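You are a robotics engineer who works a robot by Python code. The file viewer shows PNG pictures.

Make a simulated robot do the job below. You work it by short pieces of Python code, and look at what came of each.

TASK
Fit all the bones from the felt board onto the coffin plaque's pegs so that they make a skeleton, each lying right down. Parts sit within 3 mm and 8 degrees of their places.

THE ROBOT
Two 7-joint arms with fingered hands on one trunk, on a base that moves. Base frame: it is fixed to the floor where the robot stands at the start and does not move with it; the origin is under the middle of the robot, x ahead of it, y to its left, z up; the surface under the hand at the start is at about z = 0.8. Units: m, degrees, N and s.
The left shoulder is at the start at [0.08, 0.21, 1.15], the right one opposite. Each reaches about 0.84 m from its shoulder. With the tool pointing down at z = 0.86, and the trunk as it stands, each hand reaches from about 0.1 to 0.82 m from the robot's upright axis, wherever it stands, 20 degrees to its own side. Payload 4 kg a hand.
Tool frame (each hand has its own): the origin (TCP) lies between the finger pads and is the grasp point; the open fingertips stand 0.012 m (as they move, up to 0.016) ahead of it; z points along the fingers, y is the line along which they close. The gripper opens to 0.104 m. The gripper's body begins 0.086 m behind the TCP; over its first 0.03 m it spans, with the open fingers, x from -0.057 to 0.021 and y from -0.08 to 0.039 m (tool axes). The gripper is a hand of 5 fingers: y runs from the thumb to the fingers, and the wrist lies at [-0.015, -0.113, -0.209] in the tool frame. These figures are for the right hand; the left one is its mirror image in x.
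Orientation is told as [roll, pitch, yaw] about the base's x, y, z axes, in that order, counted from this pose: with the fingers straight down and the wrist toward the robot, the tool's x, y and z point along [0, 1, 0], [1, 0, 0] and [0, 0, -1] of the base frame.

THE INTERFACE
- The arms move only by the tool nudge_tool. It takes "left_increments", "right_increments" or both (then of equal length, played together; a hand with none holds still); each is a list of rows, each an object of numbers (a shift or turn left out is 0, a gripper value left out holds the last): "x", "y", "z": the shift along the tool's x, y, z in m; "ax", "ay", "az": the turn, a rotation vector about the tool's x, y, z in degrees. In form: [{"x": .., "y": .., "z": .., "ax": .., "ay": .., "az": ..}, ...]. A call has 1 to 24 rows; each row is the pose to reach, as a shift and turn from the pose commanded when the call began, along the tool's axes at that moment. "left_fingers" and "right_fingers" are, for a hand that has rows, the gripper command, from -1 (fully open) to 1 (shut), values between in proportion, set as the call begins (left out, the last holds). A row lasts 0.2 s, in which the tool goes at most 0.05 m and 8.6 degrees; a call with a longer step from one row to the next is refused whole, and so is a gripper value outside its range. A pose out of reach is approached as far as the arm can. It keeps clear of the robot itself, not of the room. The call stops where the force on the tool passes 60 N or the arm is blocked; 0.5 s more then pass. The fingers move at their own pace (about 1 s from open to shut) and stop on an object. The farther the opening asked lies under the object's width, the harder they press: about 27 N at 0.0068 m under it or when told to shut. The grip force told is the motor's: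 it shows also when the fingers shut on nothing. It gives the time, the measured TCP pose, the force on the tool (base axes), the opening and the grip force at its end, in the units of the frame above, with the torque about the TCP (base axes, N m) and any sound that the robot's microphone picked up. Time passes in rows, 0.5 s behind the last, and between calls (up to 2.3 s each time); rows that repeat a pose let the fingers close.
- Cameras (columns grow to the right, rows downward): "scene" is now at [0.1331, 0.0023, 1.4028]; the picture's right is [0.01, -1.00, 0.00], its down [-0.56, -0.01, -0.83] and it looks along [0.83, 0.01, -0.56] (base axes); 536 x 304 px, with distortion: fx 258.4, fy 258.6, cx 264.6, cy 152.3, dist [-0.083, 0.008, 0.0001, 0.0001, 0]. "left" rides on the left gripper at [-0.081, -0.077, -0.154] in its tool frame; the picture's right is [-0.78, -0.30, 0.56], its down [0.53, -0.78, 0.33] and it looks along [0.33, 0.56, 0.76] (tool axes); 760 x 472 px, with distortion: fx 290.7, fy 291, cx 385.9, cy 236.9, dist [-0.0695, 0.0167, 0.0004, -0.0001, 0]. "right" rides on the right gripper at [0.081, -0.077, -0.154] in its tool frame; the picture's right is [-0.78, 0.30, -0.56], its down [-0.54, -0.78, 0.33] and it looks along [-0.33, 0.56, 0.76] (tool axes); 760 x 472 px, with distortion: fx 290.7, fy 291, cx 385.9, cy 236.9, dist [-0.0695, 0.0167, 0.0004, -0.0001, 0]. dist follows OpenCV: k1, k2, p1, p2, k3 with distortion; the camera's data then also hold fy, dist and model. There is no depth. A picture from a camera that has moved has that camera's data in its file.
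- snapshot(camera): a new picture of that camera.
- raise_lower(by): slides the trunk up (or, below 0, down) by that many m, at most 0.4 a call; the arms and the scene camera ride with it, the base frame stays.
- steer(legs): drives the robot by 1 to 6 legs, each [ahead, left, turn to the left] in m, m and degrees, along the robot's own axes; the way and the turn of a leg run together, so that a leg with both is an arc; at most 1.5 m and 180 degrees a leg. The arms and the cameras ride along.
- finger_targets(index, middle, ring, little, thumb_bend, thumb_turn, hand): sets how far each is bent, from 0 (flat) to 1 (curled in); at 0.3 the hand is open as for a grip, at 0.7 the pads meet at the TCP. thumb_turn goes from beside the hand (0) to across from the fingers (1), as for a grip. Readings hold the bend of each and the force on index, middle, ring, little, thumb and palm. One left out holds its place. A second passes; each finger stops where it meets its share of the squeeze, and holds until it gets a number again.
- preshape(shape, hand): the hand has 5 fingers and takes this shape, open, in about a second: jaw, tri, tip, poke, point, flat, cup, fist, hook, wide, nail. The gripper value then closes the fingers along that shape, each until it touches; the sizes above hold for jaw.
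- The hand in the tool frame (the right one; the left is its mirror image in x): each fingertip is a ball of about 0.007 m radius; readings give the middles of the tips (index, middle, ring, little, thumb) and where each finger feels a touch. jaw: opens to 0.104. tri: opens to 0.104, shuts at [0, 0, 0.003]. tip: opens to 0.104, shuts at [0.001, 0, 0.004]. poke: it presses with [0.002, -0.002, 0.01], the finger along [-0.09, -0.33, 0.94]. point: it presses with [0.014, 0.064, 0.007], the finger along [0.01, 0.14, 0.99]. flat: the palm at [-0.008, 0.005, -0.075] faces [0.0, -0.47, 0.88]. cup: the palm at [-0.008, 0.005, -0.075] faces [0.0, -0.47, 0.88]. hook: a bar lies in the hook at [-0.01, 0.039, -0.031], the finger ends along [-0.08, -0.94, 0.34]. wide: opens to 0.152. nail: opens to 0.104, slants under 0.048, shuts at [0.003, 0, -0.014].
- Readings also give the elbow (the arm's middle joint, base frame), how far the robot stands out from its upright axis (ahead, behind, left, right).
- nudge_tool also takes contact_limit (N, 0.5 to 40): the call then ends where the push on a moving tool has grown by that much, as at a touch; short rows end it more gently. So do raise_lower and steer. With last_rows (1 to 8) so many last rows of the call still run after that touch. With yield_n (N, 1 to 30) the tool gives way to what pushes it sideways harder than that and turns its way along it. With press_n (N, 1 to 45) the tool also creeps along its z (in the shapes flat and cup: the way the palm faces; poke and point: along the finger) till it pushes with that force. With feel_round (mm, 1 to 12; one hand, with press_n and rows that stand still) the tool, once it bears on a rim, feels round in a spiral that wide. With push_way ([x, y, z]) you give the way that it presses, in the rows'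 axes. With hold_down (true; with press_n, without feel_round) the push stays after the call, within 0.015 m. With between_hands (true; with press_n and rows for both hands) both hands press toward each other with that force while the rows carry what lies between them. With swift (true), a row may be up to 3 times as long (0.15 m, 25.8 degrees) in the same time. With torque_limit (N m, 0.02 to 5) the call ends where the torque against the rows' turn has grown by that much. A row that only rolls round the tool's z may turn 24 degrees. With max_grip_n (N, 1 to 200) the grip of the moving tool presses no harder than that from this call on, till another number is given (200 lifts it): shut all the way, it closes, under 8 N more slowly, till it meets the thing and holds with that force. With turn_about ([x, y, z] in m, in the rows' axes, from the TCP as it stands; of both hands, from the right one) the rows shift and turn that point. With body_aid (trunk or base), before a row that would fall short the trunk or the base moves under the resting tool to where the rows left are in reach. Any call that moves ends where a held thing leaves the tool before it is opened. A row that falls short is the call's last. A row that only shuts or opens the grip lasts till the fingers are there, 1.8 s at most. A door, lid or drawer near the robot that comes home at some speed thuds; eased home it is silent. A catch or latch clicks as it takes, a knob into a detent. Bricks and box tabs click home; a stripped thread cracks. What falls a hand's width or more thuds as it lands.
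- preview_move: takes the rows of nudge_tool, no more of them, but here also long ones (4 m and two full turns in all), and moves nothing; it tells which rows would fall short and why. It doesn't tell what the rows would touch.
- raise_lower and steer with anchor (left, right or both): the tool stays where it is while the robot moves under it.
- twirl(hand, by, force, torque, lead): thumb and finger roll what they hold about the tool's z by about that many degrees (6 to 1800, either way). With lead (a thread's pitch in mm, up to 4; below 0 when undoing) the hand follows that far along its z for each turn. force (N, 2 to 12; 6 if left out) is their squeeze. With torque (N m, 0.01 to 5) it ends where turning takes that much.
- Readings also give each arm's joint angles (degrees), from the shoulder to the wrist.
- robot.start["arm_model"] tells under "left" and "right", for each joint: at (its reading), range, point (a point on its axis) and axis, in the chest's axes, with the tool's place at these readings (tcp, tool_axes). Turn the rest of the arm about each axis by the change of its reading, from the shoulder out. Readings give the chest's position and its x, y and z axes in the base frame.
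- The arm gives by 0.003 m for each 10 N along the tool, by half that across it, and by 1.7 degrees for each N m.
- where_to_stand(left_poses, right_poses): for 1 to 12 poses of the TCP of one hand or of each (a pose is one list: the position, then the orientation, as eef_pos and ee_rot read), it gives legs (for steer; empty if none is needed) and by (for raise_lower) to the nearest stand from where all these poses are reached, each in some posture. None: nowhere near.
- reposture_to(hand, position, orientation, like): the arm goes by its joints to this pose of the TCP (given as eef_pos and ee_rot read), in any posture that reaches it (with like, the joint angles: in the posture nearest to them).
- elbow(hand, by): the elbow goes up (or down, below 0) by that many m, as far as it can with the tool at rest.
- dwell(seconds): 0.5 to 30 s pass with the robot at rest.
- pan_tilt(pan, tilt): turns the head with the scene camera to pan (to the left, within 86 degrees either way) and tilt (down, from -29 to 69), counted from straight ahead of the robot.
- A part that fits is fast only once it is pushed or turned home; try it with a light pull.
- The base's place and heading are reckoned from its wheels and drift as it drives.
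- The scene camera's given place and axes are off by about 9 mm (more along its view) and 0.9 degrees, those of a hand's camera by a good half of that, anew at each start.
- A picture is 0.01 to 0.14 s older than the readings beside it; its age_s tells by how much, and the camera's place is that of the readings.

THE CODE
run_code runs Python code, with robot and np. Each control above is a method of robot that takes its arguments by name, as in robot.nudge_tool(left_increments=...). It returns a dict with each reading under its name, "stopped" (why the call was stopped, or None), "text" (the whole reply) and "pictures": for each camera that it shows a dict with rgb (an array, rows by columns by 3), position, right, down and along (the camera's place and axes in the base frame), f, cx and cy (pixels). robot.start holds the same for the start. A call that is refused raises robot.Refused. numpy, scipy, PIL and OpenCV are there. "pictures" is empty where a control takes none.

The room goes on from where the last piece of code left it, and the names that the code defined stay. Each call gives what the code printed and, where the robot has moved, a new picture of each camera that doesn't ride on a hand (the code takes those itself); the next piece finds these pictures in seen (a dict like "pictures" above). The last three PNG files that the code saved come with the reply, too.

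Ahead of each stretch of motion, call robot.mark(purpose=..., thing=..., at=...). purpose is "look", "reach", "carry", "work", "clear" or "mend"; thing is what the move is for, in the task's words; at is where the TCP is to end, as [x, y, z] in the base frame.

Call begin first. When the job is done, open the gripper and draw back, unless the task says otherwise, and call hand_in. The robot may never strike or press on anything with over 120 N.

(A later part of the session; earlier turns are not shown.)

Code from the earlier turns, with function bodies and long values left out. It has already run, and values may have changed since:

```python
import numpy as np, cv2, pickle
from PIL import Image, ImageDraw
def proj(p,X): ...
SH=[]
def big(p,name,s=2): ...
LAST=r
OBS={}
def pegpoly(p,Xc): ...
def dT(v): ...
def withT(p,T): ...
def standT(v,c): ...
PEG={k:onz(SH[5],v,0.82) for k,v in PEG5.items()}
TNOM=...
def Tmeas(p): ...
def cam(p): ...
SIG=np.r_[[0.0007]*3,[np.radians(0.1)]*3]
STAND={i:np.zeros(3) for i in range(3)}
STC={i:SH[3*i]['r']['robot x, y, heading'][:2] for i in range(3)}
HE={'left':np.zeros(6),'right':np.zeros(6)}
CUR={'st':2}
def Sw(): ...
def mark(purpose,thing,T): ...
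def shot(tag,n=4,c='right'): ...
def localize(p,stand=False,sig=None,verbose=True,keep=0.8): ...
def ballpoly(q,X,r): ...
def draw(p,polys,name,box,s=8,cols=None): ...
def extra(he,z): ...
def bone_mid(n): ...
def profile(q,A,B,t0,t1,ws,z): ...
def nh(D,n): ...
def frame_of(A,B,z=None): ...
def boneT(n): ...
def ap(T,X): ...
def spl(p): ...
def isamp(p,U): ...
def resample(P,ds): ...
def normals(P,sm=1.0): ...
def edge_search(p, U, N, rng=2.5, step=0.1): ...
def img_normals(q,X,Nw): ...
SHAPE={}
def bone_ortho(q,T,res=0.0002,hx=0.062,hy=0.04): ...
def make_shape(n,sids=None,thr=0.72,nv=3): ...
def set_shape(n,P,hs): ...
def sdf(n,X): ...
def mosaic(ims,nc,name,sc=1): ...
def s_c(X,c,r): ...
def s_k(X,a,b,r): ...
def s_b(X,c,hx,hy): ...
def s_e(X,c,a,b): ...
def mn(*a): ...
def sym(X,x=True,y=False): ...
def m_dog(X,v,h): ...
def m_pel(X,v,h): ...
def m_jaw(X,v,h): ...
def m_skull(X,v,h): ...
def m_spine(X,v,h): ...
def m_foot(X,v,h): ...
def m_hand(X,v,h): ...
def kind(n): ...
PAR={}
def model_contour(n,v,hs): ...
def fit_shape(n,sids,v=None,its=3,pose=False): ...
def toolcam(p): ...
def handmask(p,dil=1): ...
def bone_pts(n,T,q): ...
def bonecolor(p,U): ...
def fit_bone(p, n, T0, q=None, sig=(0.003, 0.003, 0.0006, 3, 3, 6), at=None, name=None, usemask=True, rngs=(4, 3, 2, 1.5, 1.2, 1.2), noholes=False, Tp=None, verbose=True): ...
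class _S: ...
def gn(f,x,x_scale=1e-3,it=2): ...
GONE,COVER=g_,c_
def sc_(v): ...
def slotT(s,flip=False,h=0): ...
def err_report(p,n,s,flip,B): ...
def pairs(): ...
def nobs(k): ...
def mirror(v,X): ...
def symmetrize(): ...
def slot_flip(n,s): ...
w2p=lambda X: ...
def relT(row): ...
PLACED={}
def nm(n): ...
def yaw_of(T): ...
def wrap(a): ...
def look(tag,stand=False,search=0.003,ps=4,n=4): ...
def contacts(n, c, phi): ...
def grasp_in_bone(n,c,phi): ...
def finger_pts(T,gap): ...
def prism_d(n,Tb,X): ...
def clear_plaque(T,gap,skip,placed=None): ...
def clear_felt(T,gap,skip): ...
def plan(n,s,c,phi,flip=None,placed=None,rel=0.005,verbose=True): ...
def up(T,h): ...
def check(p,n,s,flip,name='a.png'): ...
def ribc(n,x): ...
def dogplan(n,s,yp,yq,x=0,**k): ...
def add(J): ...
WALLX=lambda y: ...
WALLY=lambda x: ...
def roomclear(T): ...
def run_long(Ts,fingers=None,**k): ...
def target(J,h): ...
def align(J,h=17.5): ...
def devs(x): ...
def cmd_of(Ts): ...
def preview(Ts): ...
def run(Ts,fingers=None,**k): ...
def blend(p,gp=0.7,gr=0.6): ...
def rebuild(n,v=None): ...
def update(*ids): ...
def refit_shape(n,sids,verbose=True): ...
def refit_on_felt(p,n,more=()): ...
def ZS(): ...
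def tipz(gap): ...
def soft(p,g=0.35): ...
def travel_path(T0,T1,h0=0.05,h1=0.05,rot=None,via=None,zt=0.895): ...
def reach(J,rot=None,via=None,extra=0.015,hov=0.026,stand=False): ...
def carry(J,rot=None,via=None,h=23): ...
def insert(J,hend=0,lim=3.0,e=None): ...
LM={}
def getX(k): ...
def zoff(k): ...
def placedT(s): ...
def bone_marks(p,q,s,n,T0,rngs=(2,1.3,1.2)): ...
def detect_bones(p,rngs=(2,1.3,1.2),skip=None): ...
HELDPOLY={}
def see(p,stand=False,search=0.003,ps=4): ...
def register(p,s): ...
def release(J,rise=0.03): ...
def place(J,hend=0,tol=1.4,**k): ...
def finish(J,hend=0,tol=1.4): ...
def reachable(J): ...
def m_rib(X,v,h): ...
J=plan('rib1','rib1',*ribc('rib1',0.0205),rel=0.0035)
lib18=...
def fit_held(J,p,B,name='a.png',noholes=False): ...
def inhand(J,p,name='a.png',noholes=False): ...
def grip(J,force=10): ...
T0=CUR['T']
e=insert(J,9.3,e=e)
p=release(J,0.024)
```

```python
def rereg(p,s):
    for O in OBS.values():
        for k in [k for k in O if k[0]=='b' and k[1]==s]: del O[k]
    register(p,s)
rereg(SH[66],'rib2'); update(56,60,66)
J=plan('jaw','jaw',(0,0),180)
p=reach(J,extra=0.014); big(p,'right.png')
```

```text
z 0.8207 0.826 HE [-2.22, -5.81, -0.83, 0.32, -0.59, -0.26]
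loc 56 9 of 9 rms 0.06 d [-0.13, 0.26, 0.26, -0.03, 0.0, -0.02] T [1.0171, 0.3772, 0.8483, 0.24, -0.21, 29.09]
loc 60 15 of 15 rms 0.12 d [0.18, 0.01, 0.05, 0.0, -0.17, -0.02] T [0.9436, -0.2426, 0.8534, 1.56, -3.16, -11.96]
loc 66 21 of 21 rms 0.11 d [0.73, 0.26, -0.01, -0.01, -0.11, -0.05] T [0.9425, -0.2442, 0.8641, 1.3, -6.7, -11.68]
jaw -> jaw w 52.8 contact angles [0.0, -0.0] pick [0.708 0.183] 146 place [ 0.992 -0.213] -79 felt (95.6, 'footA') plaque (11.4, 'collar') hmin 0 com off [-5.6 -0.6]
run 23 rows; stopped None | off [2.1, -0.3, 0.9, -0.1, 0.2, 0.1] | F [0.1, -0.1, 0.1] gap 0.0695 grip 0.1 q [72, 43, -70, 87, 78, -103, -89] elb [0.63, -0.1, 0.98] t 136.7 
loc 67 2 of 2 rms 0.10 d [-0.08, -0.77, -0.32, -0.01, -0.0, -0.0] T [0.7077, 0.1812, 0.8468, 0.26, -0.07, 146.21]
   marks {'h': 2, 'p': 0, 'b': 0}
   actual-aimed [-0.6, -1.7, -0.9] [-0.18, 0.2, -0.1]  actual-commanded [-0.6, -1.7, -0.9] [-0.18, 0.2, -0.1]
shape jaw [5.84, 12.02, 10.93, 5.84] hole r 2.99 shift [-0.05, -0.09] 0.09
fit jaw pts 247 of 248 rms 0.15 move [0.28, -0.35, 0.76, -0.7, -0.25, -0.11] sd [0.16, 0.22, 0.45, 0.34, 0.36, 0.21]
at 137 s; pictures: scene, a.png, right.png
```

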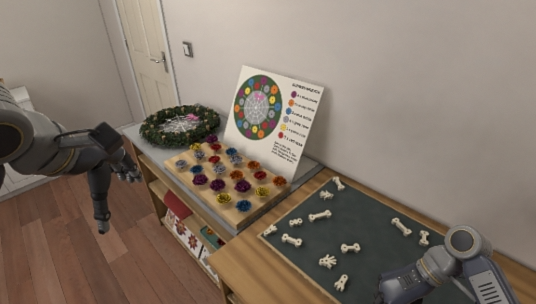

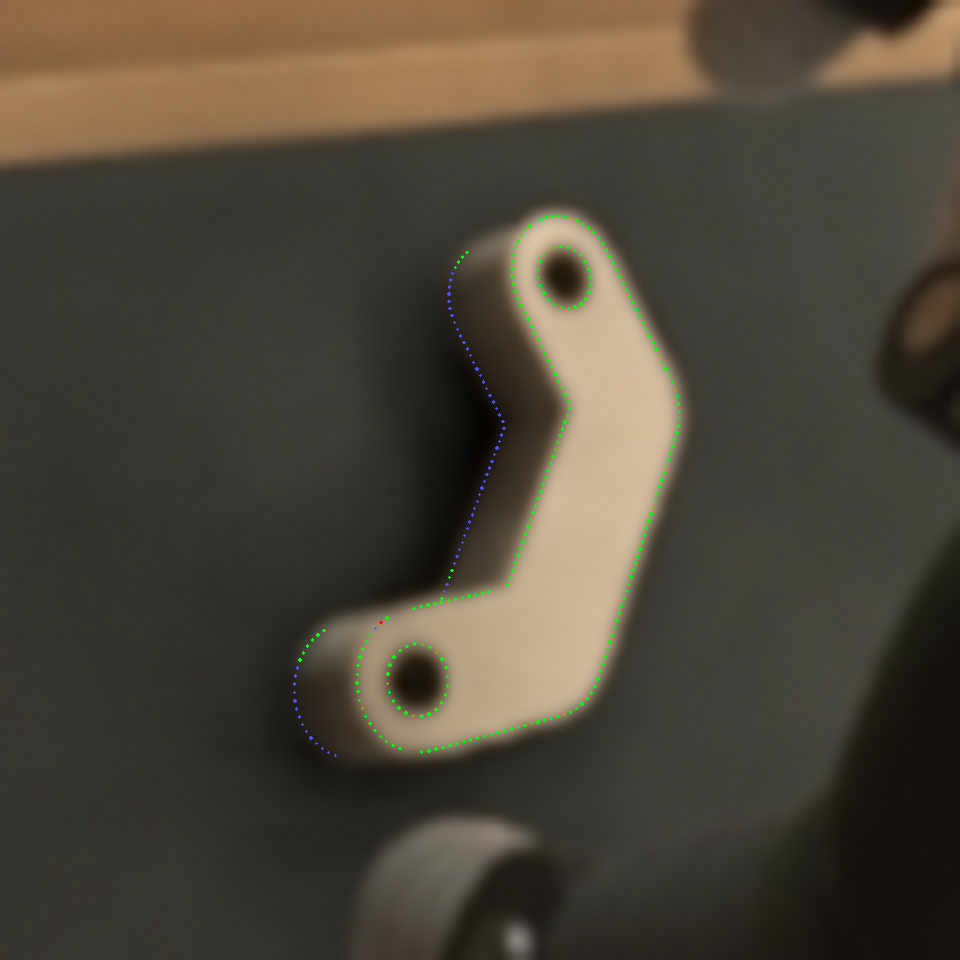

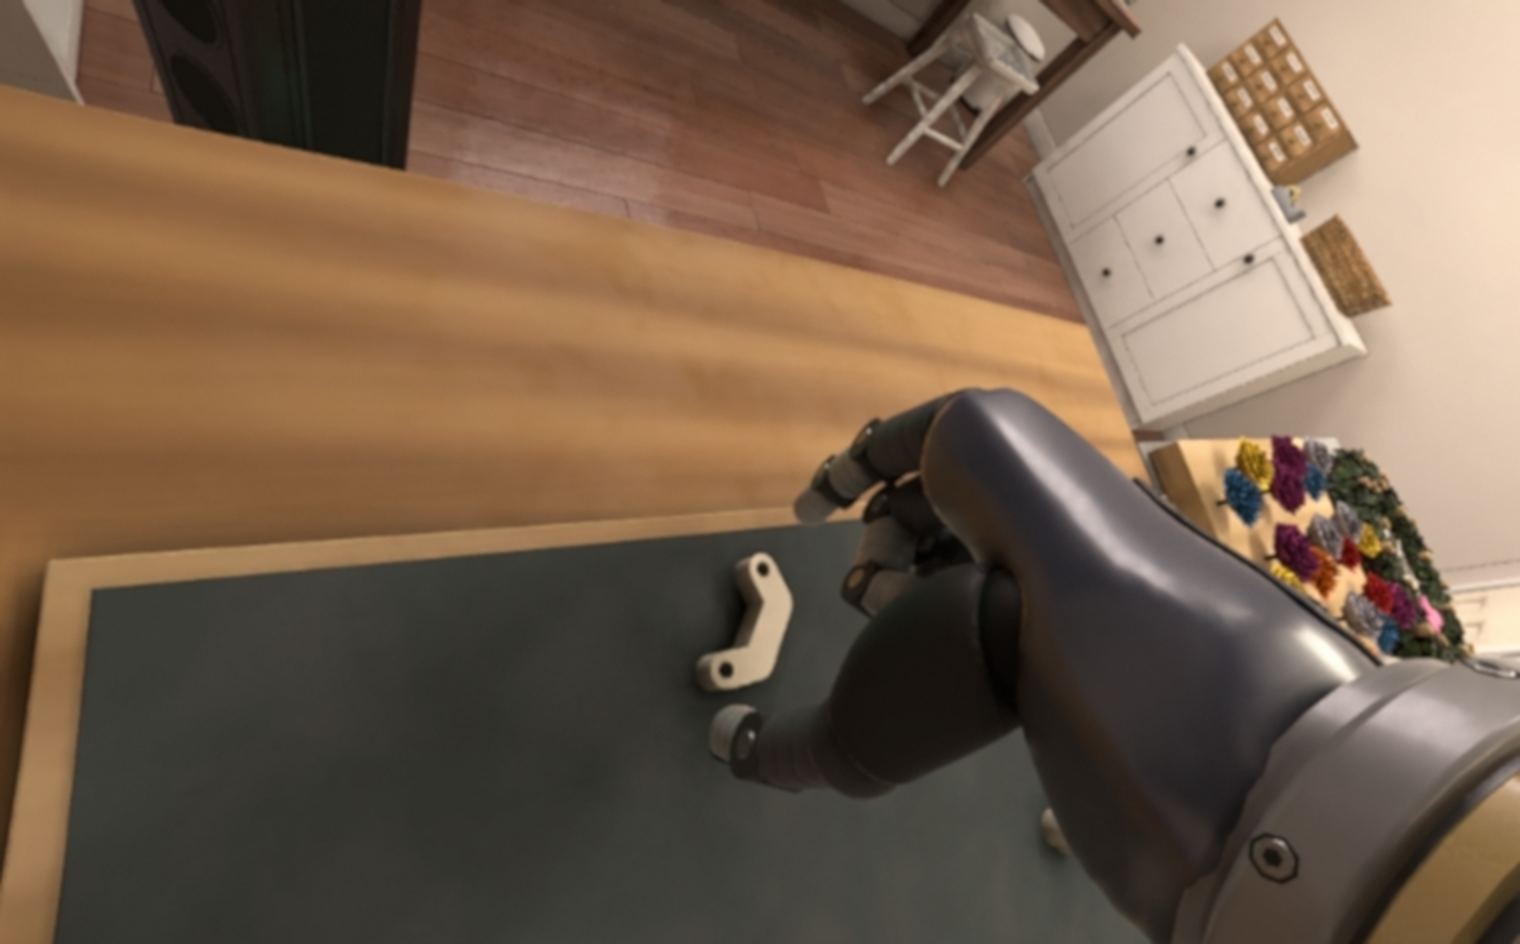

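```python
lib18=lib18.replace("GONE.add(n); p=look('beside '+n)\n    e=","p=look('beside '+n)\n    e=").replace("    r=run([CUR['T']]*3,fingers=1,max_grip_n=force);","    GONE.add(n); pb=p; r=run([CUR['T']]*3,fingers=1,max_grip_n=force);")
lib18=lib18.replace("p=look('gripped '+n); J['B0']=np.linalg.inv(Ttrue(p))@boneT(n);","p=shot('gripped '+n); detect(p,search=0.003)\n    if len(OBS[p['id']])>=4: see(p); blend(p); Tt=Ttrue(p)\n    else: Tt=Ttrue(pb)\n    J['B0']=np.linalg.inv(Tt)@boneT(n);")
open('lib18.py','w').write(lib18); exec(lib18)
_loc=localize
def localize(p,stand=False,sig=None,verbose=True,keep=0.8):
    if not OBS.get(p['id']): p['d']=np.zeros(6); print('no landmarks'); return
    return _loc(p,stand,sig,verbose,keep)
J=plan('jaw','jaw',(0,-0.0003),180); J['open']=0.067
p=grip(J)
```

```text
jaw -> jaw w 51.6 contact angles [0.1, 0.4] pick [0.708 0.183] 146 place [ 0.992 -0.213] -79 felt (96.2, 'footA') plaque (11.8, 'collar') hmin 0 com off [-6.4 -0.6]
run 4 rows; stopped None | off [0.0, 0.9, -0.7, -0.1, -0.3, 0.1] | F [0.3, 0.5, 0.8] gap 0.0695 grip 0.1 q [72, 40, -72, 84, 76, -101, -93] elb [0.62, -0.1, 0.98] t 137.9 
loc 68 1 of 1 rms 0.01 d [-0.21, -0.38, 0.11, 0.0, -0.0, 0.0] T [0.7081, 0.183, 0.8211, -0.24, -0.1, 146.11]
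   marks {'h': 1, 'p': 0, 'b': 0}
   actual-aimed [-0.1, 0.4, -0.2] [0.26, -0.05, -0.15]  actual-commanded [-0.2, 0.0, -0.4] [0.18, 0.03, -0.19]
run 3 rows; stopped None | off [0.1, 0.7, -1.0, -0.0, -0.2, -0.0] | F [-0.6, -0.5, 0.6] gap 0.0442 grip 9.9 q [72, 40, -72, 84, 76, -101, -93] elb [0.62, -0.1, 0.98] t 140.2 
[8.9, 0.1, 0.1, 0.0, 8.9, 0.1] [-0.0003, 0.0284, 0.0037] [-0.0001, -0.032, 0.0026] [[0.0009, 0.0237, 0.004], None, None, None, [0.0009, -0.0271, 0.0028]]
fit jaw pts 197 of 217 rms 0.18 move [0.8, -1.55, 0.27, -1.05, -0.25, -0.49] sd [0.11, 0.13, 0.22, 0.28, 0.27, 0.19]
at 140 s; pictures: scene, a.png
```

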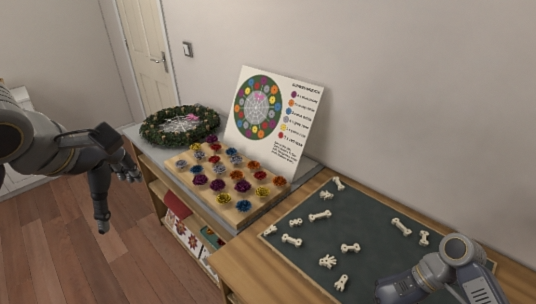

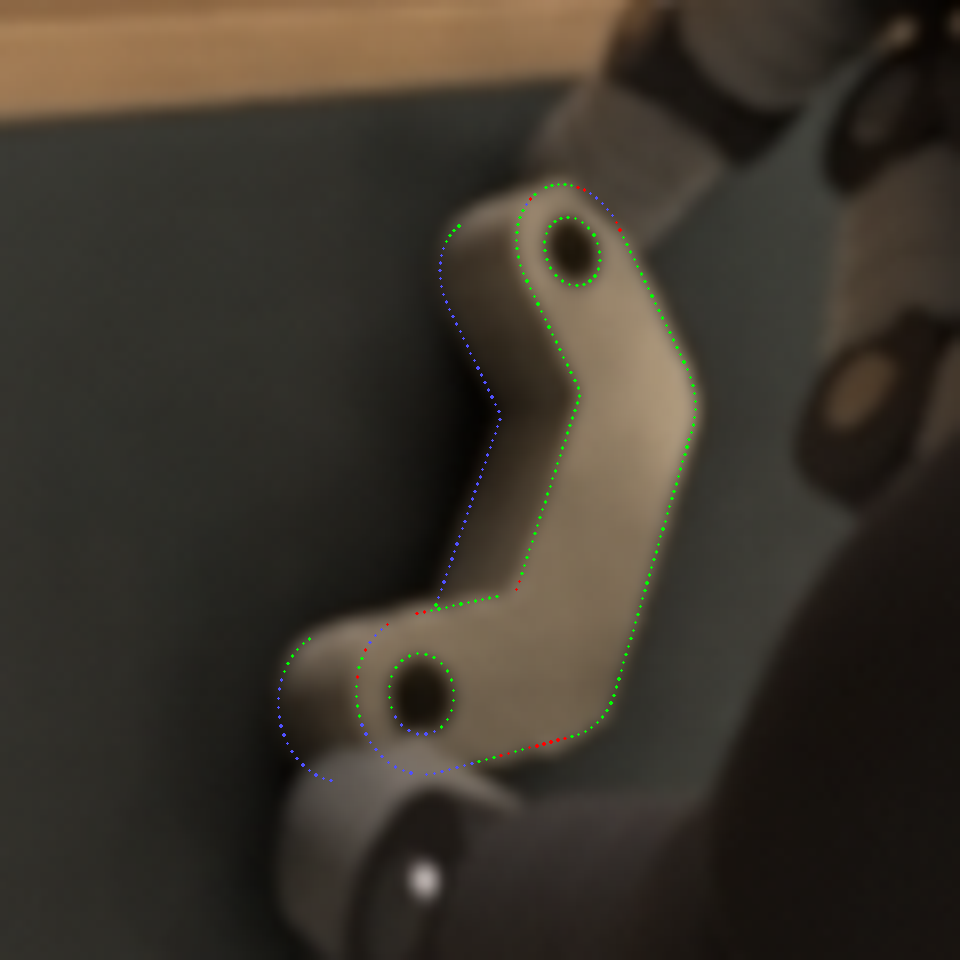

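```python
rot=wrap(yaw_of(target(J,0))-yaw_of(CUR['T']))-360; print(rot)
Ts=travel_path(CUR['T'],target(J,23),0.06,0.04,rot); print(len(Ts),preview(Ts[1::2]+Ts[-1:]),min(roomclear(T) for T in Ts))
e=carry(J,rot=rot)
```

```text
-225.30062509315167
33 right hand would fall short: row 13, 14, 15, 16, 17 (row 13: joint 4 at its end (1 is at the shoulder); short by 0.022 m and 195.0 degrees; another posture of the arm reaches the last pose; with body_aid the robot looks for a place from which the rows are in reach) 0.0561134893142701
run 16 rows; stopped None | off [-0.2, -0.3, -0.7, 0.1, 0.1, 0.1] | F [-0.4, -0.5, 0.3] gap 0.0436 grip 9.9 q [89, 21, -31, 105, 36, -92, -36] elb [0.51, -0.07, 0.92] t 143.9 
run 17 rows; stopped None | off [-0.9, 0.2, 1.3, -0.2, -0.0, -0.1] | F [-0.8, -0.4, 0.0] gap 0.0436 grip 10.2 q [67, 51, -19, 47, -21, -86, 72] elb [0.66, -0.08, 1.01] t 147.6 
loc 70 4 of 6 rms 0.10 d [1.25, 0.39, -0.07, -0.0, -0.06, -0.01] T [0.9913, -0.2148, 0.8516, -1.36, -0.47, -79.02]
   marks {'h': 0, 'p': 4, 'b': 0}
   actual-aimed [0.9, -0.4, -1.0] [-0.13, 0.04, 0.1]  actual-commanded [0.9, -0.4, -1.0] [-0.13, 0.04, 0.1]
fit jaw pts 181 of 199 rms 0.20 move [0.74, -1.61, 0.08, -1.81, 0.21, -0.03] sd [0.1, 0.12, 0.22, 0.36, 0.33, 0.23]
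hole bottoms - pegs (dx,dy,height) [[1.25, -0.34, 22.02], [0.91, -0.64, 21.62]] tilt [-0.8  0.4]
at 148 s; pictures: scene, a.png
```

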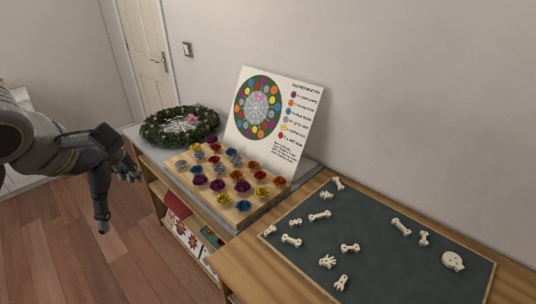

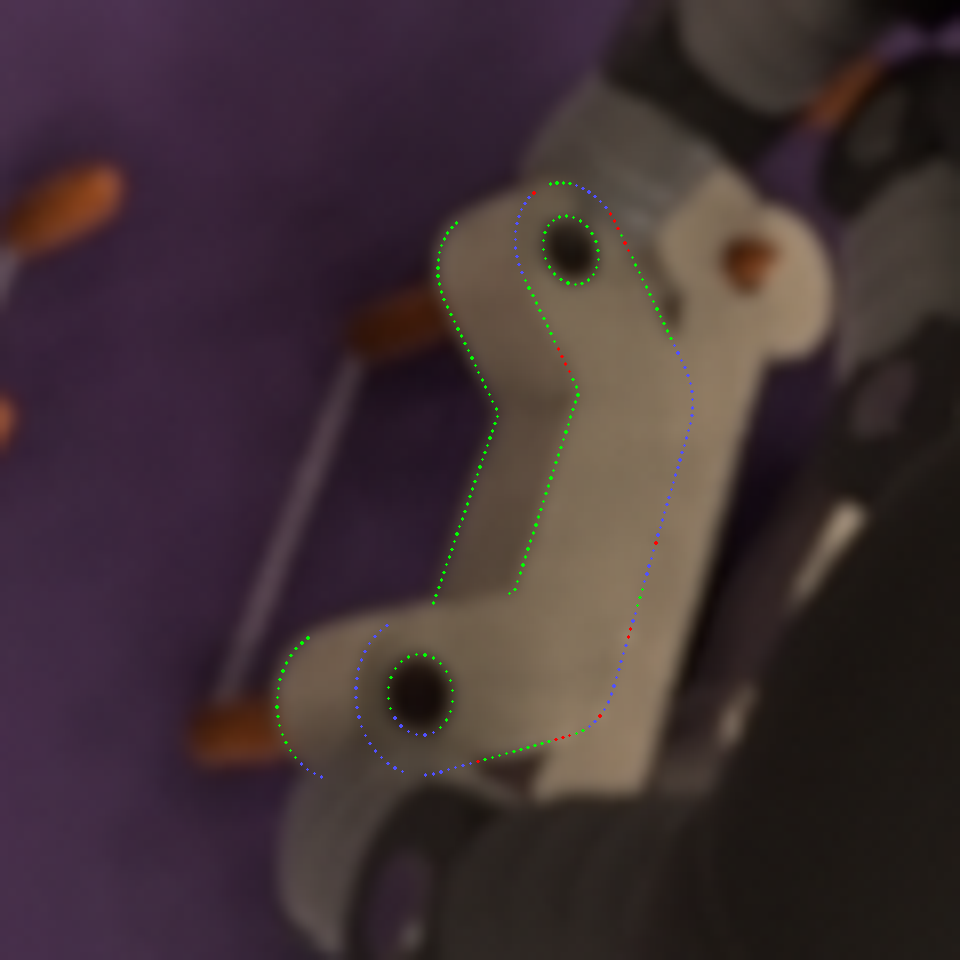

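```python
p=SH[70]; q=cam(p); print(OBS[70].keys())
im=draw(q,[pegpoly(q,PEG[k]) for k in PEG if k[0] not in COVER and 0<proj(q,PEG[k])[0]<760]+[proj(q,ap(placedT(s),np.c_[SHAPE[n]['P'],0*SHAPE[n]['P'][:,0]])) for s,(n,_) in PLACED.items() if s in('collar','rib1')],'a.png',(200,150,600,472),4)
```

```text
dict_keys([('p', 'skull', 0), ('p', 'skull', 1), ('p', 'humL', 0), ('p', 'femL', 0)])
at 148 s; pictures: a.png
```

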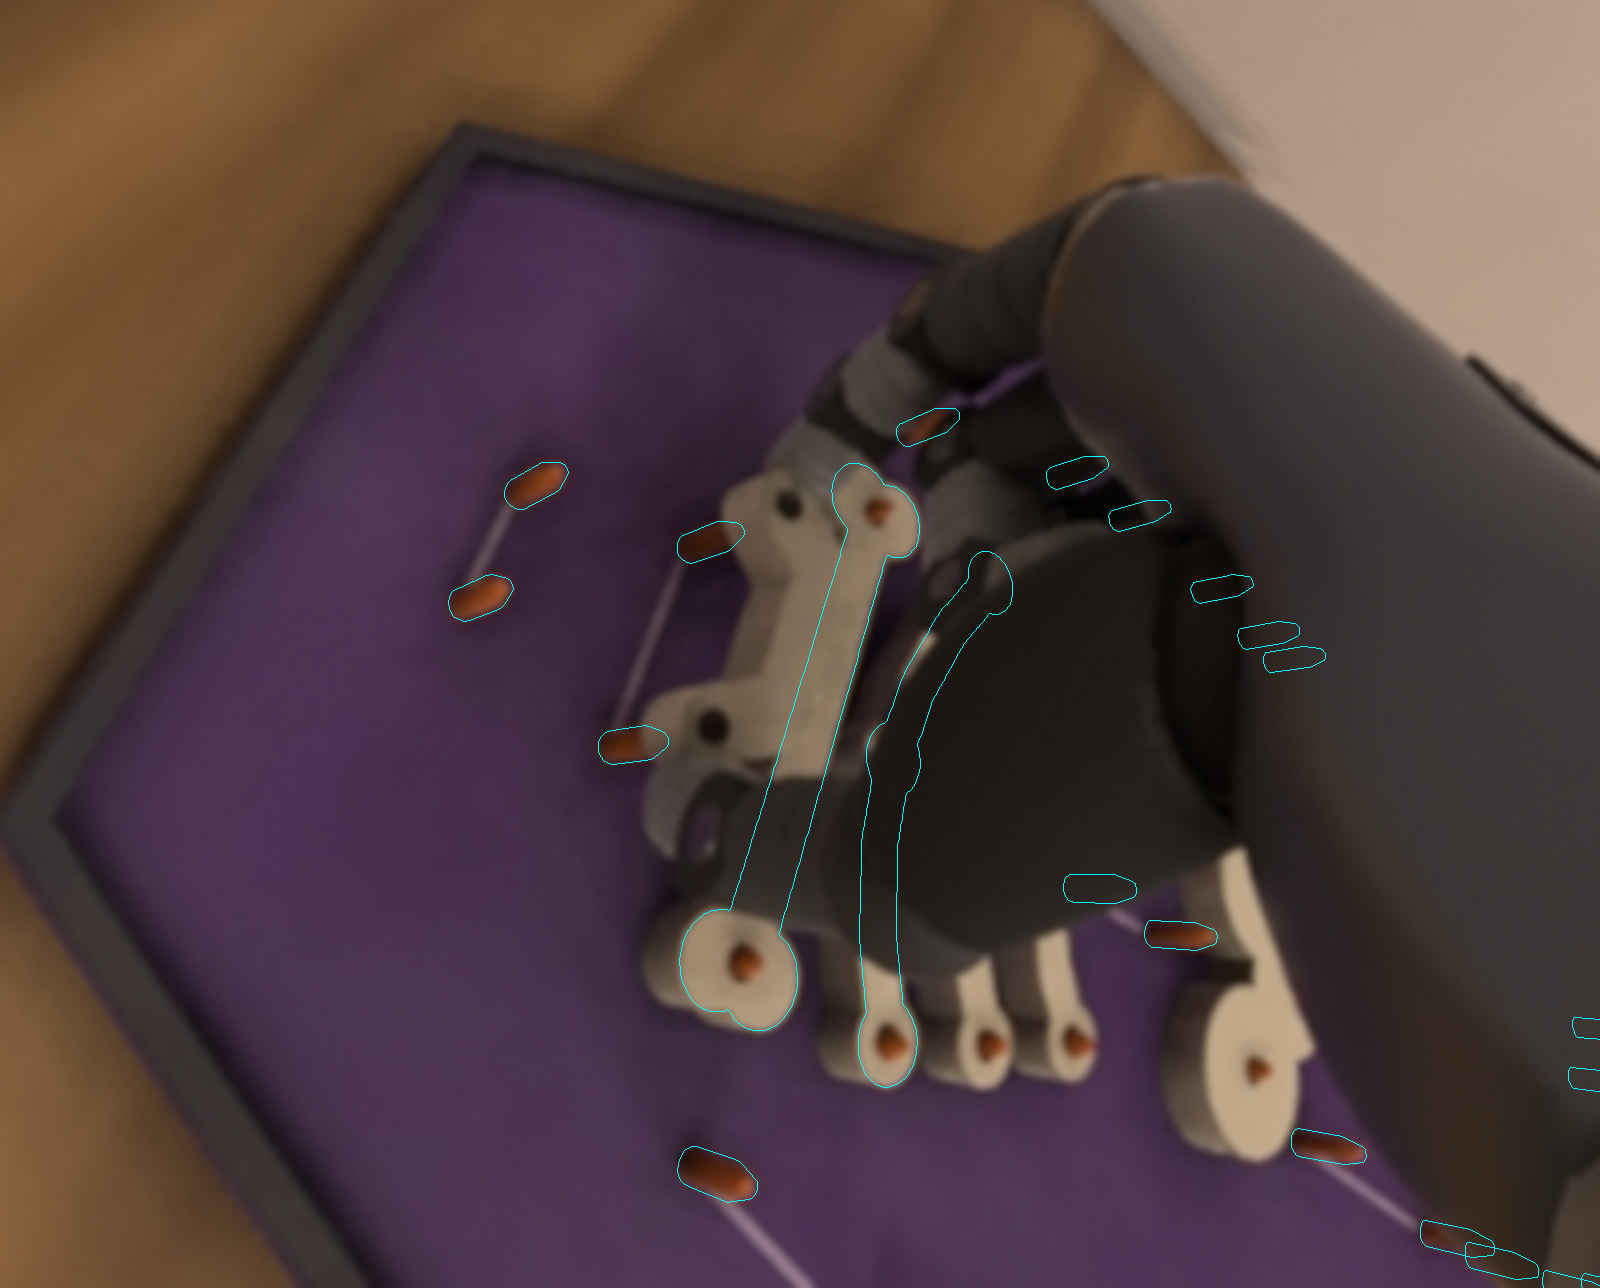

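```python
lib19=r'''
def occl(p):
    M=handmask(p,3).astype(np.uint8); q=toolcam(p); t=np.array(p['r']['right_fingertips']); c=proj(q,t[0])
    cv2.line(M,tuple(np.round(c).astype(int).tolist()),(468,215),1,30)
    cv2.fillPoly(M,[np.array([(420,285),(428,255),(470,225),(480,290),(430,312)],np.int32)],1)
    if HELDPOLY.get(p['id']) is not None:
        H=np.round(HELDPOLY[p['id']]).astype(np.int32); cv2.fillPoly(M,[H],1); cv2.polylines(M,[H],True,1,7)
    return M>0
def localize_edges(p,stand=False,skip=None):
    O=OBS[p['id']]; M=occl(p); q=cam(p)
    for k in [k for k in O if k[0]=='p']:
        U=np.clip(np.round(pegpoly(q,getX(k))).astype(int),0,[759,471])
        if M[U[:,1],U[:,0]].mean()>0.3: del O[k]
    ks=[k for k in O if k[0]!='b']; XP=np.array([getX(k) for k in ks]).reshape(-1,3); UV=np.array([O[k] for k in ks]).reshape(-1,2)
    Cc=TNOM['right']@dT(HE['right']); s=p['st']; x=np.r_[p['d'],STAND[s]]; s0=STAND[s].copy(); spl(p)
    cx=lambda x:withT(p,standT(x[6:] if stand else STAND[s],STC[s])@Tmeas(p)@dT(x[:6])@Cc)
    XX=[];NW=[]
    for sl,(n,_) in PLACED.items():
        if (sl,0) in LM and sl!=skip:
            T=placedT(sl)
            if np.linalg.norm(T[:3,3]-q['position'])>0.33: continue
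            X,NN,ty=bone_pts(n,T,q); k=(ty==0)|(ty==3); XX.append(ap(T,X[k])[::2]); NW.append((NN[k]@T[:3,:3].T)[::2])
    if not XX: return
    XX=np.vstack(XX);NW=np.vstack(NW); U=proj(q,XX); k=(U[:,0]>8)&(U[:,0]<751)&(U[:,1]>8)&(U[:,1]<463); XX,NW,U=XX[k],NW[k],np.round(U[k]).astype(int); k=~M[U[:,1],U[:,0]]; XX,NW=XX[k],NW[k]
    if len(XX)<20: return
    for rg in (3,2,1.3,1.2):
        q=cx(x); U,nn,sc=img_normals(q,XX,NW); d,g,lv=edge_search(q,U,nn,rg); E=U+d[:,None]*nn
        w=np.clip(g/(lv+1e-3)/0.25,0,1)*(g/(lv+1e-3)>0.08)*bonecolor(p,E-1.5*nn)
        fe=lambda x:np.sum((proj(cx(x),XX)-E)*nn,1); fp=lambda x:proj(cx(x),XP)-UV
        for it in range(3):
            we=w/np.sqrt(1+(fe(x)/(0.2*rg))**2); wp=1/np.sqrt(1+(np.linalg.norm(fp(x),axis=1)/0.35)**2)
            S=gn(lambda x:np.r_[we*fe(x)/0.7,(wp[:,None]*fp(x)).ravel()/0.2,x[:6]/SIG,(x[6:]-s0)/[0.02,0.02,0.03]],x); x=S.x
    e=fe(x); good=(w>0)&(np.abs(e)<0.6); dd=x[:6]-p['d']; p['d']=x[:6]
    if stand: STAND[s]=x[6:]
    print('   edges',int(good.sum()),'of',int((w>0).sum()),'rms %.2f'%np.sqrt(np.mean(e[good]**2)),'pegs',len(ks),'change',np.round(dd[:3]*1000,2).tolist(),'sd',np.round(1000*np.sqrt(np.diag(np.linalg.inv(S.jac.T@S.jac))[:3]),2).tolist())
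def look(tag,stand=False,search=0.003,ps=4,n=4):
    p=shot(tag,n); see(p,stand,search,ps)
    if Tmeas(p)[1,3]<-0.05: localize_edges(p,stand)
    blend(p); return p
'''
open('lib19.py','w').write(lib19); exec(lib19)
for i in (64,53): localize_edges(SH[i],skip='rib1' if i==64 else 'collar')
localize_edges(SH[70]); soft(SH[70]); e=inhand(J,SH[70])
p=finish(J)
```

```text
edges 241 of 296 rms 0.18 pegs 9 change [-0.13, -0.06, 0.02] sd [0.05, 0.04, 0.09]
   edges 116 of 172 rms 0.20 pegs 10 change [0.09, -0.04, -0.07] sd [0.06, 0.04, 0.11]
   edges 104 of 106 rms 0.15 pegs 3 change [-0.04, -0.06, -0.1] sd [0.14, 0.1, 0.22]
fit jaw pts 181 of 199 rms 0.20 move [0.74, -1.61, 0.08, -1.81, 0.21, -0.03] sd [0.1, 0.12, 0.22, 0.36, 0.33, 0.23]
hole bottoms - pegs (dx,dy,height) [[1.2, -0.3, 22.12], [0.87, -0.59, 21.71]] tilt [-0.8  0.4]
run 2 rows; stopped None | off [1.0, 0.2, 0.5, -0.0, 0.1, -0.1] | F [-0.5, -0.1, 0.6] gap 0.0436 grip 9.9 q [67, 52, -19, 45, -21, -86, 72] elb [0.67, -0.08, 1.01] t 148.3 
loc 71 7 of 7 rms 0.27 d [0.01, 0.57, -0.01, 0.01, -0.04, -0.01] T [0.9914, -0.2151, 0.8464, -1.99, 0.21, -79.54]
   marks {'h': 0, 'p': 5, 'b': 2}
   edges 84 of 85 rms 0.16 pegs 3 change [0.04, -0.02, -0.12] sd [0.13, 0.09, 0.22]
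   actual-aimed [1.1, -0.7, -0.8] [0.1, -0.07, 0.05]  actual-commanded [1.4, -0.8, -1.0] [0.02, -0.07, 0.1]
fit jaw pts 217 of 241 rms 0.19 move [0.71, -1.6, 0.04, -1.6, 0.17, 0.02] sd [0.1, 0.12, 0.21, 0.32, 0.3, 0.2]
hole bottoms - pegs (dx,dy,height) [[1.1, -0.62, 16.66], [1.07, -0.85, 16.76]] tilt [ 0.1 -0.1]
end height 0.2
run 12 rows; stopped None | off [-0.5, -0.2, -1.0, 0.0, -0.2, -0.1] | F [-0.1, 0.0, 0.5] gap 0.0436 grip 10.2 q [67, 51, -19, 43, -21, -84, 74] elb [0.66, -0.08, 1.01] t 151.1 
[10.1, 0.1, 0.0, 0.1, 9.9, 0.1]
loc 72 3 of 3 rms 0.09 d [0.71, 0.9, 0.53, 0.01, -0.03, -0.07] T [0.9907, -0.2146, 0.8301, -1.98, 0.21, -79.47]
   marks {'h': 0, 'p': 3, 'b': 0}
   edges 48 of 50 rms 0.19 pegs 3 change [0.02, -0.04, -0.07] sd [0.13, 0.08, 0.2]
   actual-aimed [0.4, -0.2, 0.2] [0.12, 0.16, 0.14]  actual-commanded [1.1, -0.6, -0.3] [0.1, 0.13, 0.2]
fit jaw pts 132 of 143 rms 0.13 move [0.94, -1.69, 0.07, -2.06, 1.37, 0.79] sd [0.11, 0.15, 0.23, 0.37, 0.42, 0.35]
hole bottoms - pegs (dx,dy,height) [[0.76, 0.08, 0.79], [0.16, -0.27, 0.06]] tilt [-0.5  1. ]
pinch middle off by -1.6
run 5 rows; stopped None | off [-0.7, 0.5, -0.1, 0.0, -0.1, -0.1] | F [-0.2, 0.3, -0.2] gap 0.0615 grip 0.1 q [67, 53, -18, 46, -21, -88, 71] elb [0.66, -0.08, 1.01] t 153.4 
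loc 73 7 of 7 rms 0.19 d [0.71, 0.23, 0.33, 0.01, -0.01, -0.02] T [0.9912, -0.215, 0.8593, -2.02, 0.27, -79.51]
   marks {'h': 0, 'p': 5, 'b': 2}
   edges 157 of 161 rms 0.16 pegs 3 change [0.07, 0.02, -0.11] sd [0.13, 0.1, 0.22]
   actual-aimed [0.7, -0.6, -0.7] [0.11, 0.13, 0.05]  actual-commanded [1.3, -0.9, -1.0] [0.15, 0.17, 0.14]
fit jaw pts 181 of 187 rms 0.15 move [0.48, -0.28, 0.52, -0.73, 0.49, -0.0] sd [0.13, 0.23, 0.45, 0.37, 0.47, 0.26]
hole bottoms - pegs (dx,dy,height) [[0.33, 0.57, 0.69], [0.37, 0.34, 0.35]] tilt [-0.8  0.3]
at 153 s; pictures: scene, b.png, a.png
```

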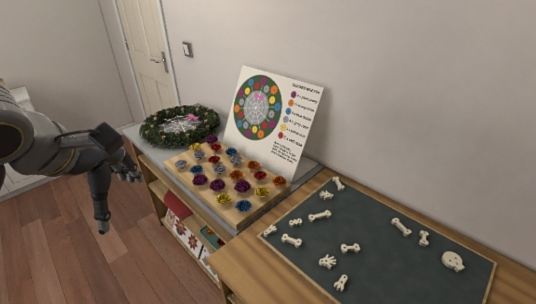

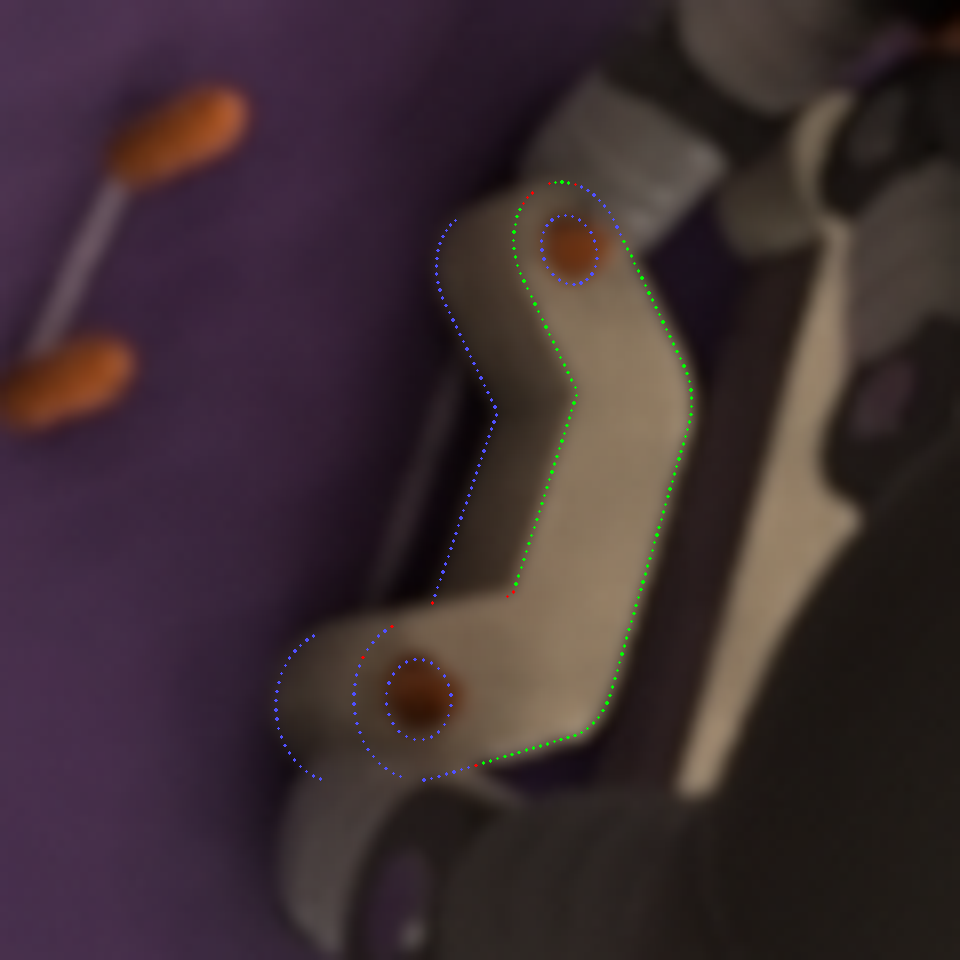

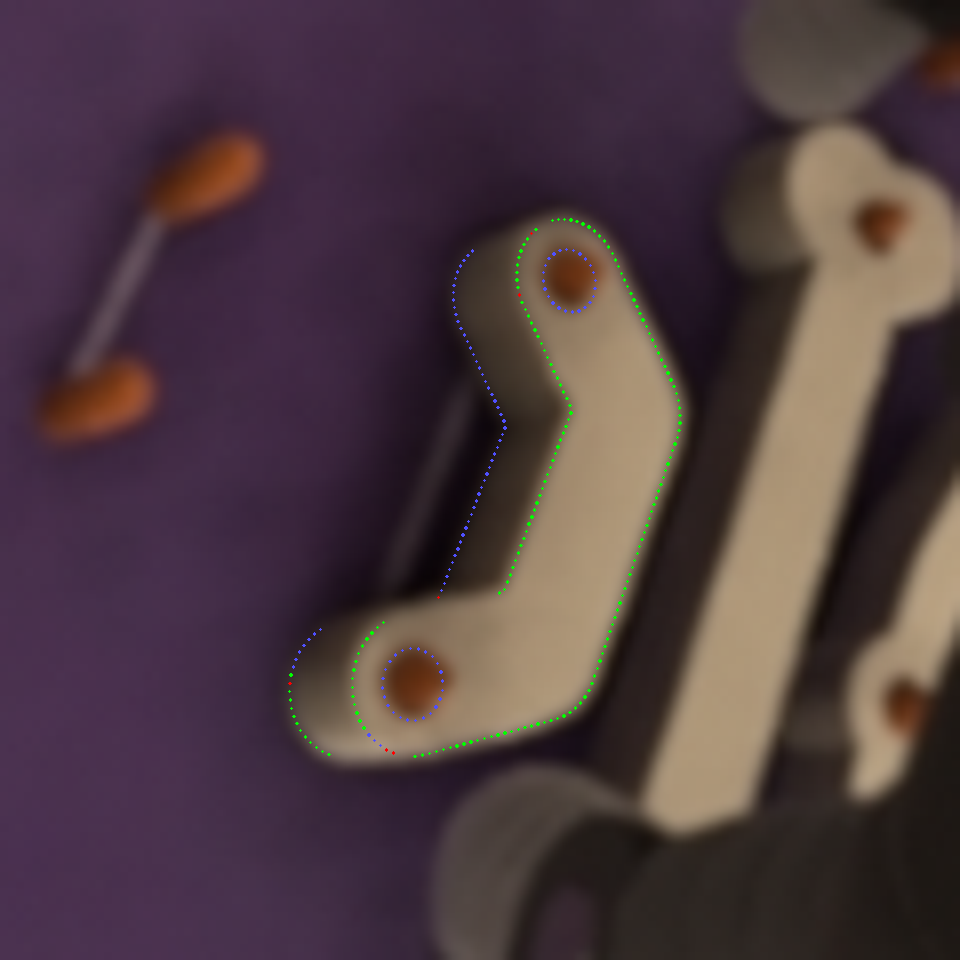

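```python
update(70,73)
J=plan('skull','skull',(0,0.002),25)
p=reach(J,extra=0.014); Image.open('a.png').save('b.png')
J=plan('skull','skull',(0,PAR['skull'][0]/1000),25); J['open']=J['w']+0.014
if FITINFO[1].sum()>200: p=grip(J)
```

```text
z 0.8209 0.8263 HE [-2.22, -5.84, -1.04, 0.32, -0.6, -0.27]
loc 70 3 of 3 rms 0.08 d [0.9, 0.3, 0.01, 0.01, -0.01, -0.01] T [0.9909, -0.2148, 0.8515, -1.31, -0.46, -79.02]
loc 73 7 of 7 rms 0.11 d [0.44, 0.11, 0.28, 0.01, -0.01, -0.02] T [0.9909, -0.2149, 0.8594, -2.01, 0.27, -79.51]
skull -> skull w 52.8 contact angles [2.1, -3.4] pick [0.998 0.128] 0 place [ 1.028 -0.206] -54 felt (74.4, 'foreB') plaque (10.9, 'jaw') hmin 0 com off [-2.  -1.8]
run 13 rows; stopped None | off [1.3, -0.4, -1.5, -0.1, -0.1, 0.3] | F [-0.3, 0.2, -0.5] gap 0.0668 grip 0.1 q [52, 39, -32, 70, 3, -71, 29] elb [0.63, -0.02, 0.97] t 156.5 
loc 74 6 of 6 rms 0.09 d [0.18, 0.0, -0.03, -0.0, 0.07, -0.0] T [0.998, 0.13, 0.8488, -0.01, -0.17, -0.42]
   marks {'h': 6, 'p': 0, 'b': 0}
   actual-aimed [-0.4, 2.2, 0.9] [-0.01, -0.17, -0.32]  actual-commanded [-0.4, 2.2, 0.9] [-0.01, -0.17, -0.31]
shape skull [2.05, 26.79, 24.64, -31.85, 11.43] hole r 2.99 shift [-0.04, -0.15] 0.07
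fit skull pts 360 of 365 rms 0.15 move [0.17, -0.07, -0.25, -0.14, -0.04, -0.08] sd [0.09, 0.05, 0.17, 0.18, 0.18, 0.14]
skull -> skull w 52.8 contact angles [4.5, -1.9] pick [0.999 0.128] 0 place [ 1.028 -0.206] -54 felt (74.5, 'foreB') plaque (11.0, 'jaw') hmin 0 com off [-1.9 -1.8]
run 5 rows; stopped None | off [-1.3, 0.8, 2.0, -0.1, -0.1, -0.2] | F [0.3, 0.0, 0.5] gap 0.0668 grip 0.1 q [52, 38, -32, 67, 3, -66, 28] elb [0.62, -0.02, 0.96] t 157.7 
loc 75 6 of 6 rms 0.09 d [-0.25, 0.27, -1.76, -0.01, 0.02, 0.02] T [0.9987, 0.1274, 0.8212, -0.02, -0.17, 0.06]
   marks {'h': 6, 'p': 0, 'b': 0}
   actual-aimed [0.2, -0.5, -0.3] [-0.02, -0.17, 0.21]  actual-commanded [0.1, 0.0, -0.1] [-0.02, -0.24, 0.08]
run 3 rows; stopped None | off [-1.1, 0.6, 1.6, 0.0, -0.1, -0.1] | F [1.1, -0.7, 0.2] gap 0.0471 grip 10.0 q [52, 38, -32, 67, 3, -66, 28] elb [0.62, -0.02, 0.96] t 159.6 
[9.4, 0.0, 0.0, 0.0, 9.3, 0.1] [0.0009, 0.0311, 0.004] [-0.0009, -0.0325, 0.0025] [[0.0001, 0.0256, 0.0031], None, None, None, [0.0006, -0.0267, 0.0031]]
loc 76 4 of 4 rms 0.05 d [-0.24, 0.35, -1.36, -0.0, 0.08, 0.03] T [0.9987, 0.1273, 0.8209, 0.04, -0.16, 0.04]
   marks {'h': 4, 'p': 0, 'b': 0}
   actual-aimed [0.1, -0.3, -0.4] [0.05, -0.06, 0.06]  actual-commanded [0.1, -0.1, -0.4] [0.04, -0.23, 0.05]
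fit skull pts 267 of 275 rms 0.18 move [0.34, 0.28, -0.18, 0.07, -0.44, -0.63] sd [0.1, 0.04, 0.16, 0.22, 0.19, 0.28]
at 160 s; pictures: scene, b.png, a.png
```

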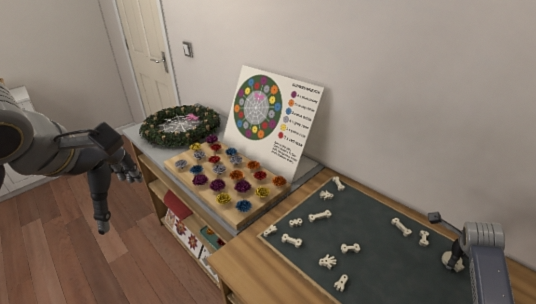

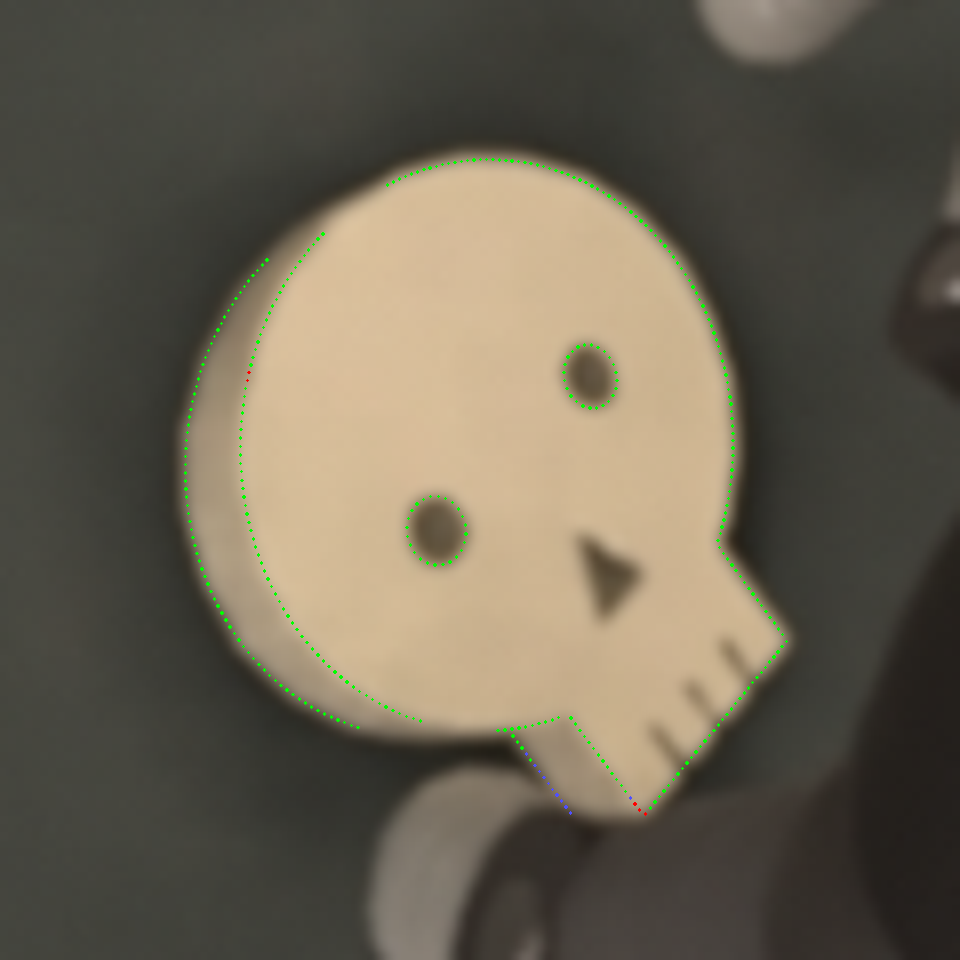

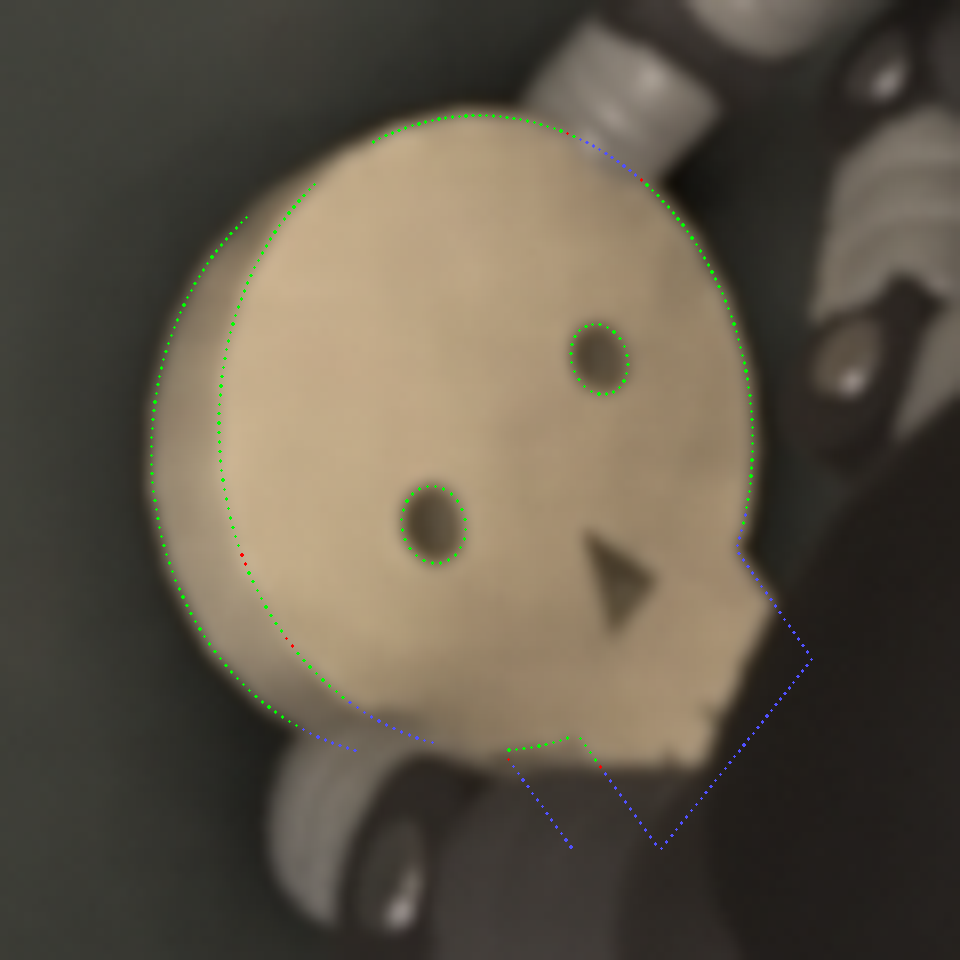

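```python
def overlay(p,name='b.png',box=(100,100,660,472),s=3):
    q=cam(p); return draw(q,[pegpoly(q,PEG[k]) for k in PEG if k[0] not in COVER and 0<proj(q,PEG[k])[0]<760]+[proj(q,ap(placedT(sl),np.c_[SHAPE[n]['P'],0*SHAPE[n]['P'][:,0]])) for sl,(n,_) in PLACED.items() if -100<proj(q,placedT(sl)[:3,3])[0]<860],name,box,s)
e=carry(J); overlay(SH[-1])
```

```text
run 11 rows; stopped None | off [1.6, 0.9, -0.1, 0.0, 0.0, -0.1] | F [-0.8, 0.3, 0.5] gap 0.0459 grip 10.1 q [70, 51, -20, 49, -11, -72, 48] elb [0.65, -0.09, 1.01] t 162.2 
loc 77 1 of 1 rms 0.02 d [0.16, 0.48, 0.1, -0.01, 0.0, -0.01] T [1.0292, -0.2066, 0.8526, 0.25, 0.28, -53.53]
   marks {'h': 0, 'p': 0, 'b': 1}
   edges 183 of 183 rms 0.14 pegs 0 change [0.1, -0.11, 0.01] sd [0.29, 0.14, 0.4]
   actual-aimed [1.7, 0.1, -0.3] [0.07, -0.05, 0.12]  actual-commanded [1.7, 0.1, -0.3] [0.07, -0.05, 0.12]
fit skull pts 243 of 256 rms 0.16 move [0.3, 0.33, -0.06, 0.34, 0.31, -1.57] sd [0.11, 0.04, 0.17, 0.23, 0.21, 0.27]
hole bottoms - pegs (dx,dy,height) [[1.97, 0.35, 23.0], [1.67, 0.21, 22.69]] tilt [-0.2 -0.9]
at 162 s; pictures: scene, a.png, b.png
```

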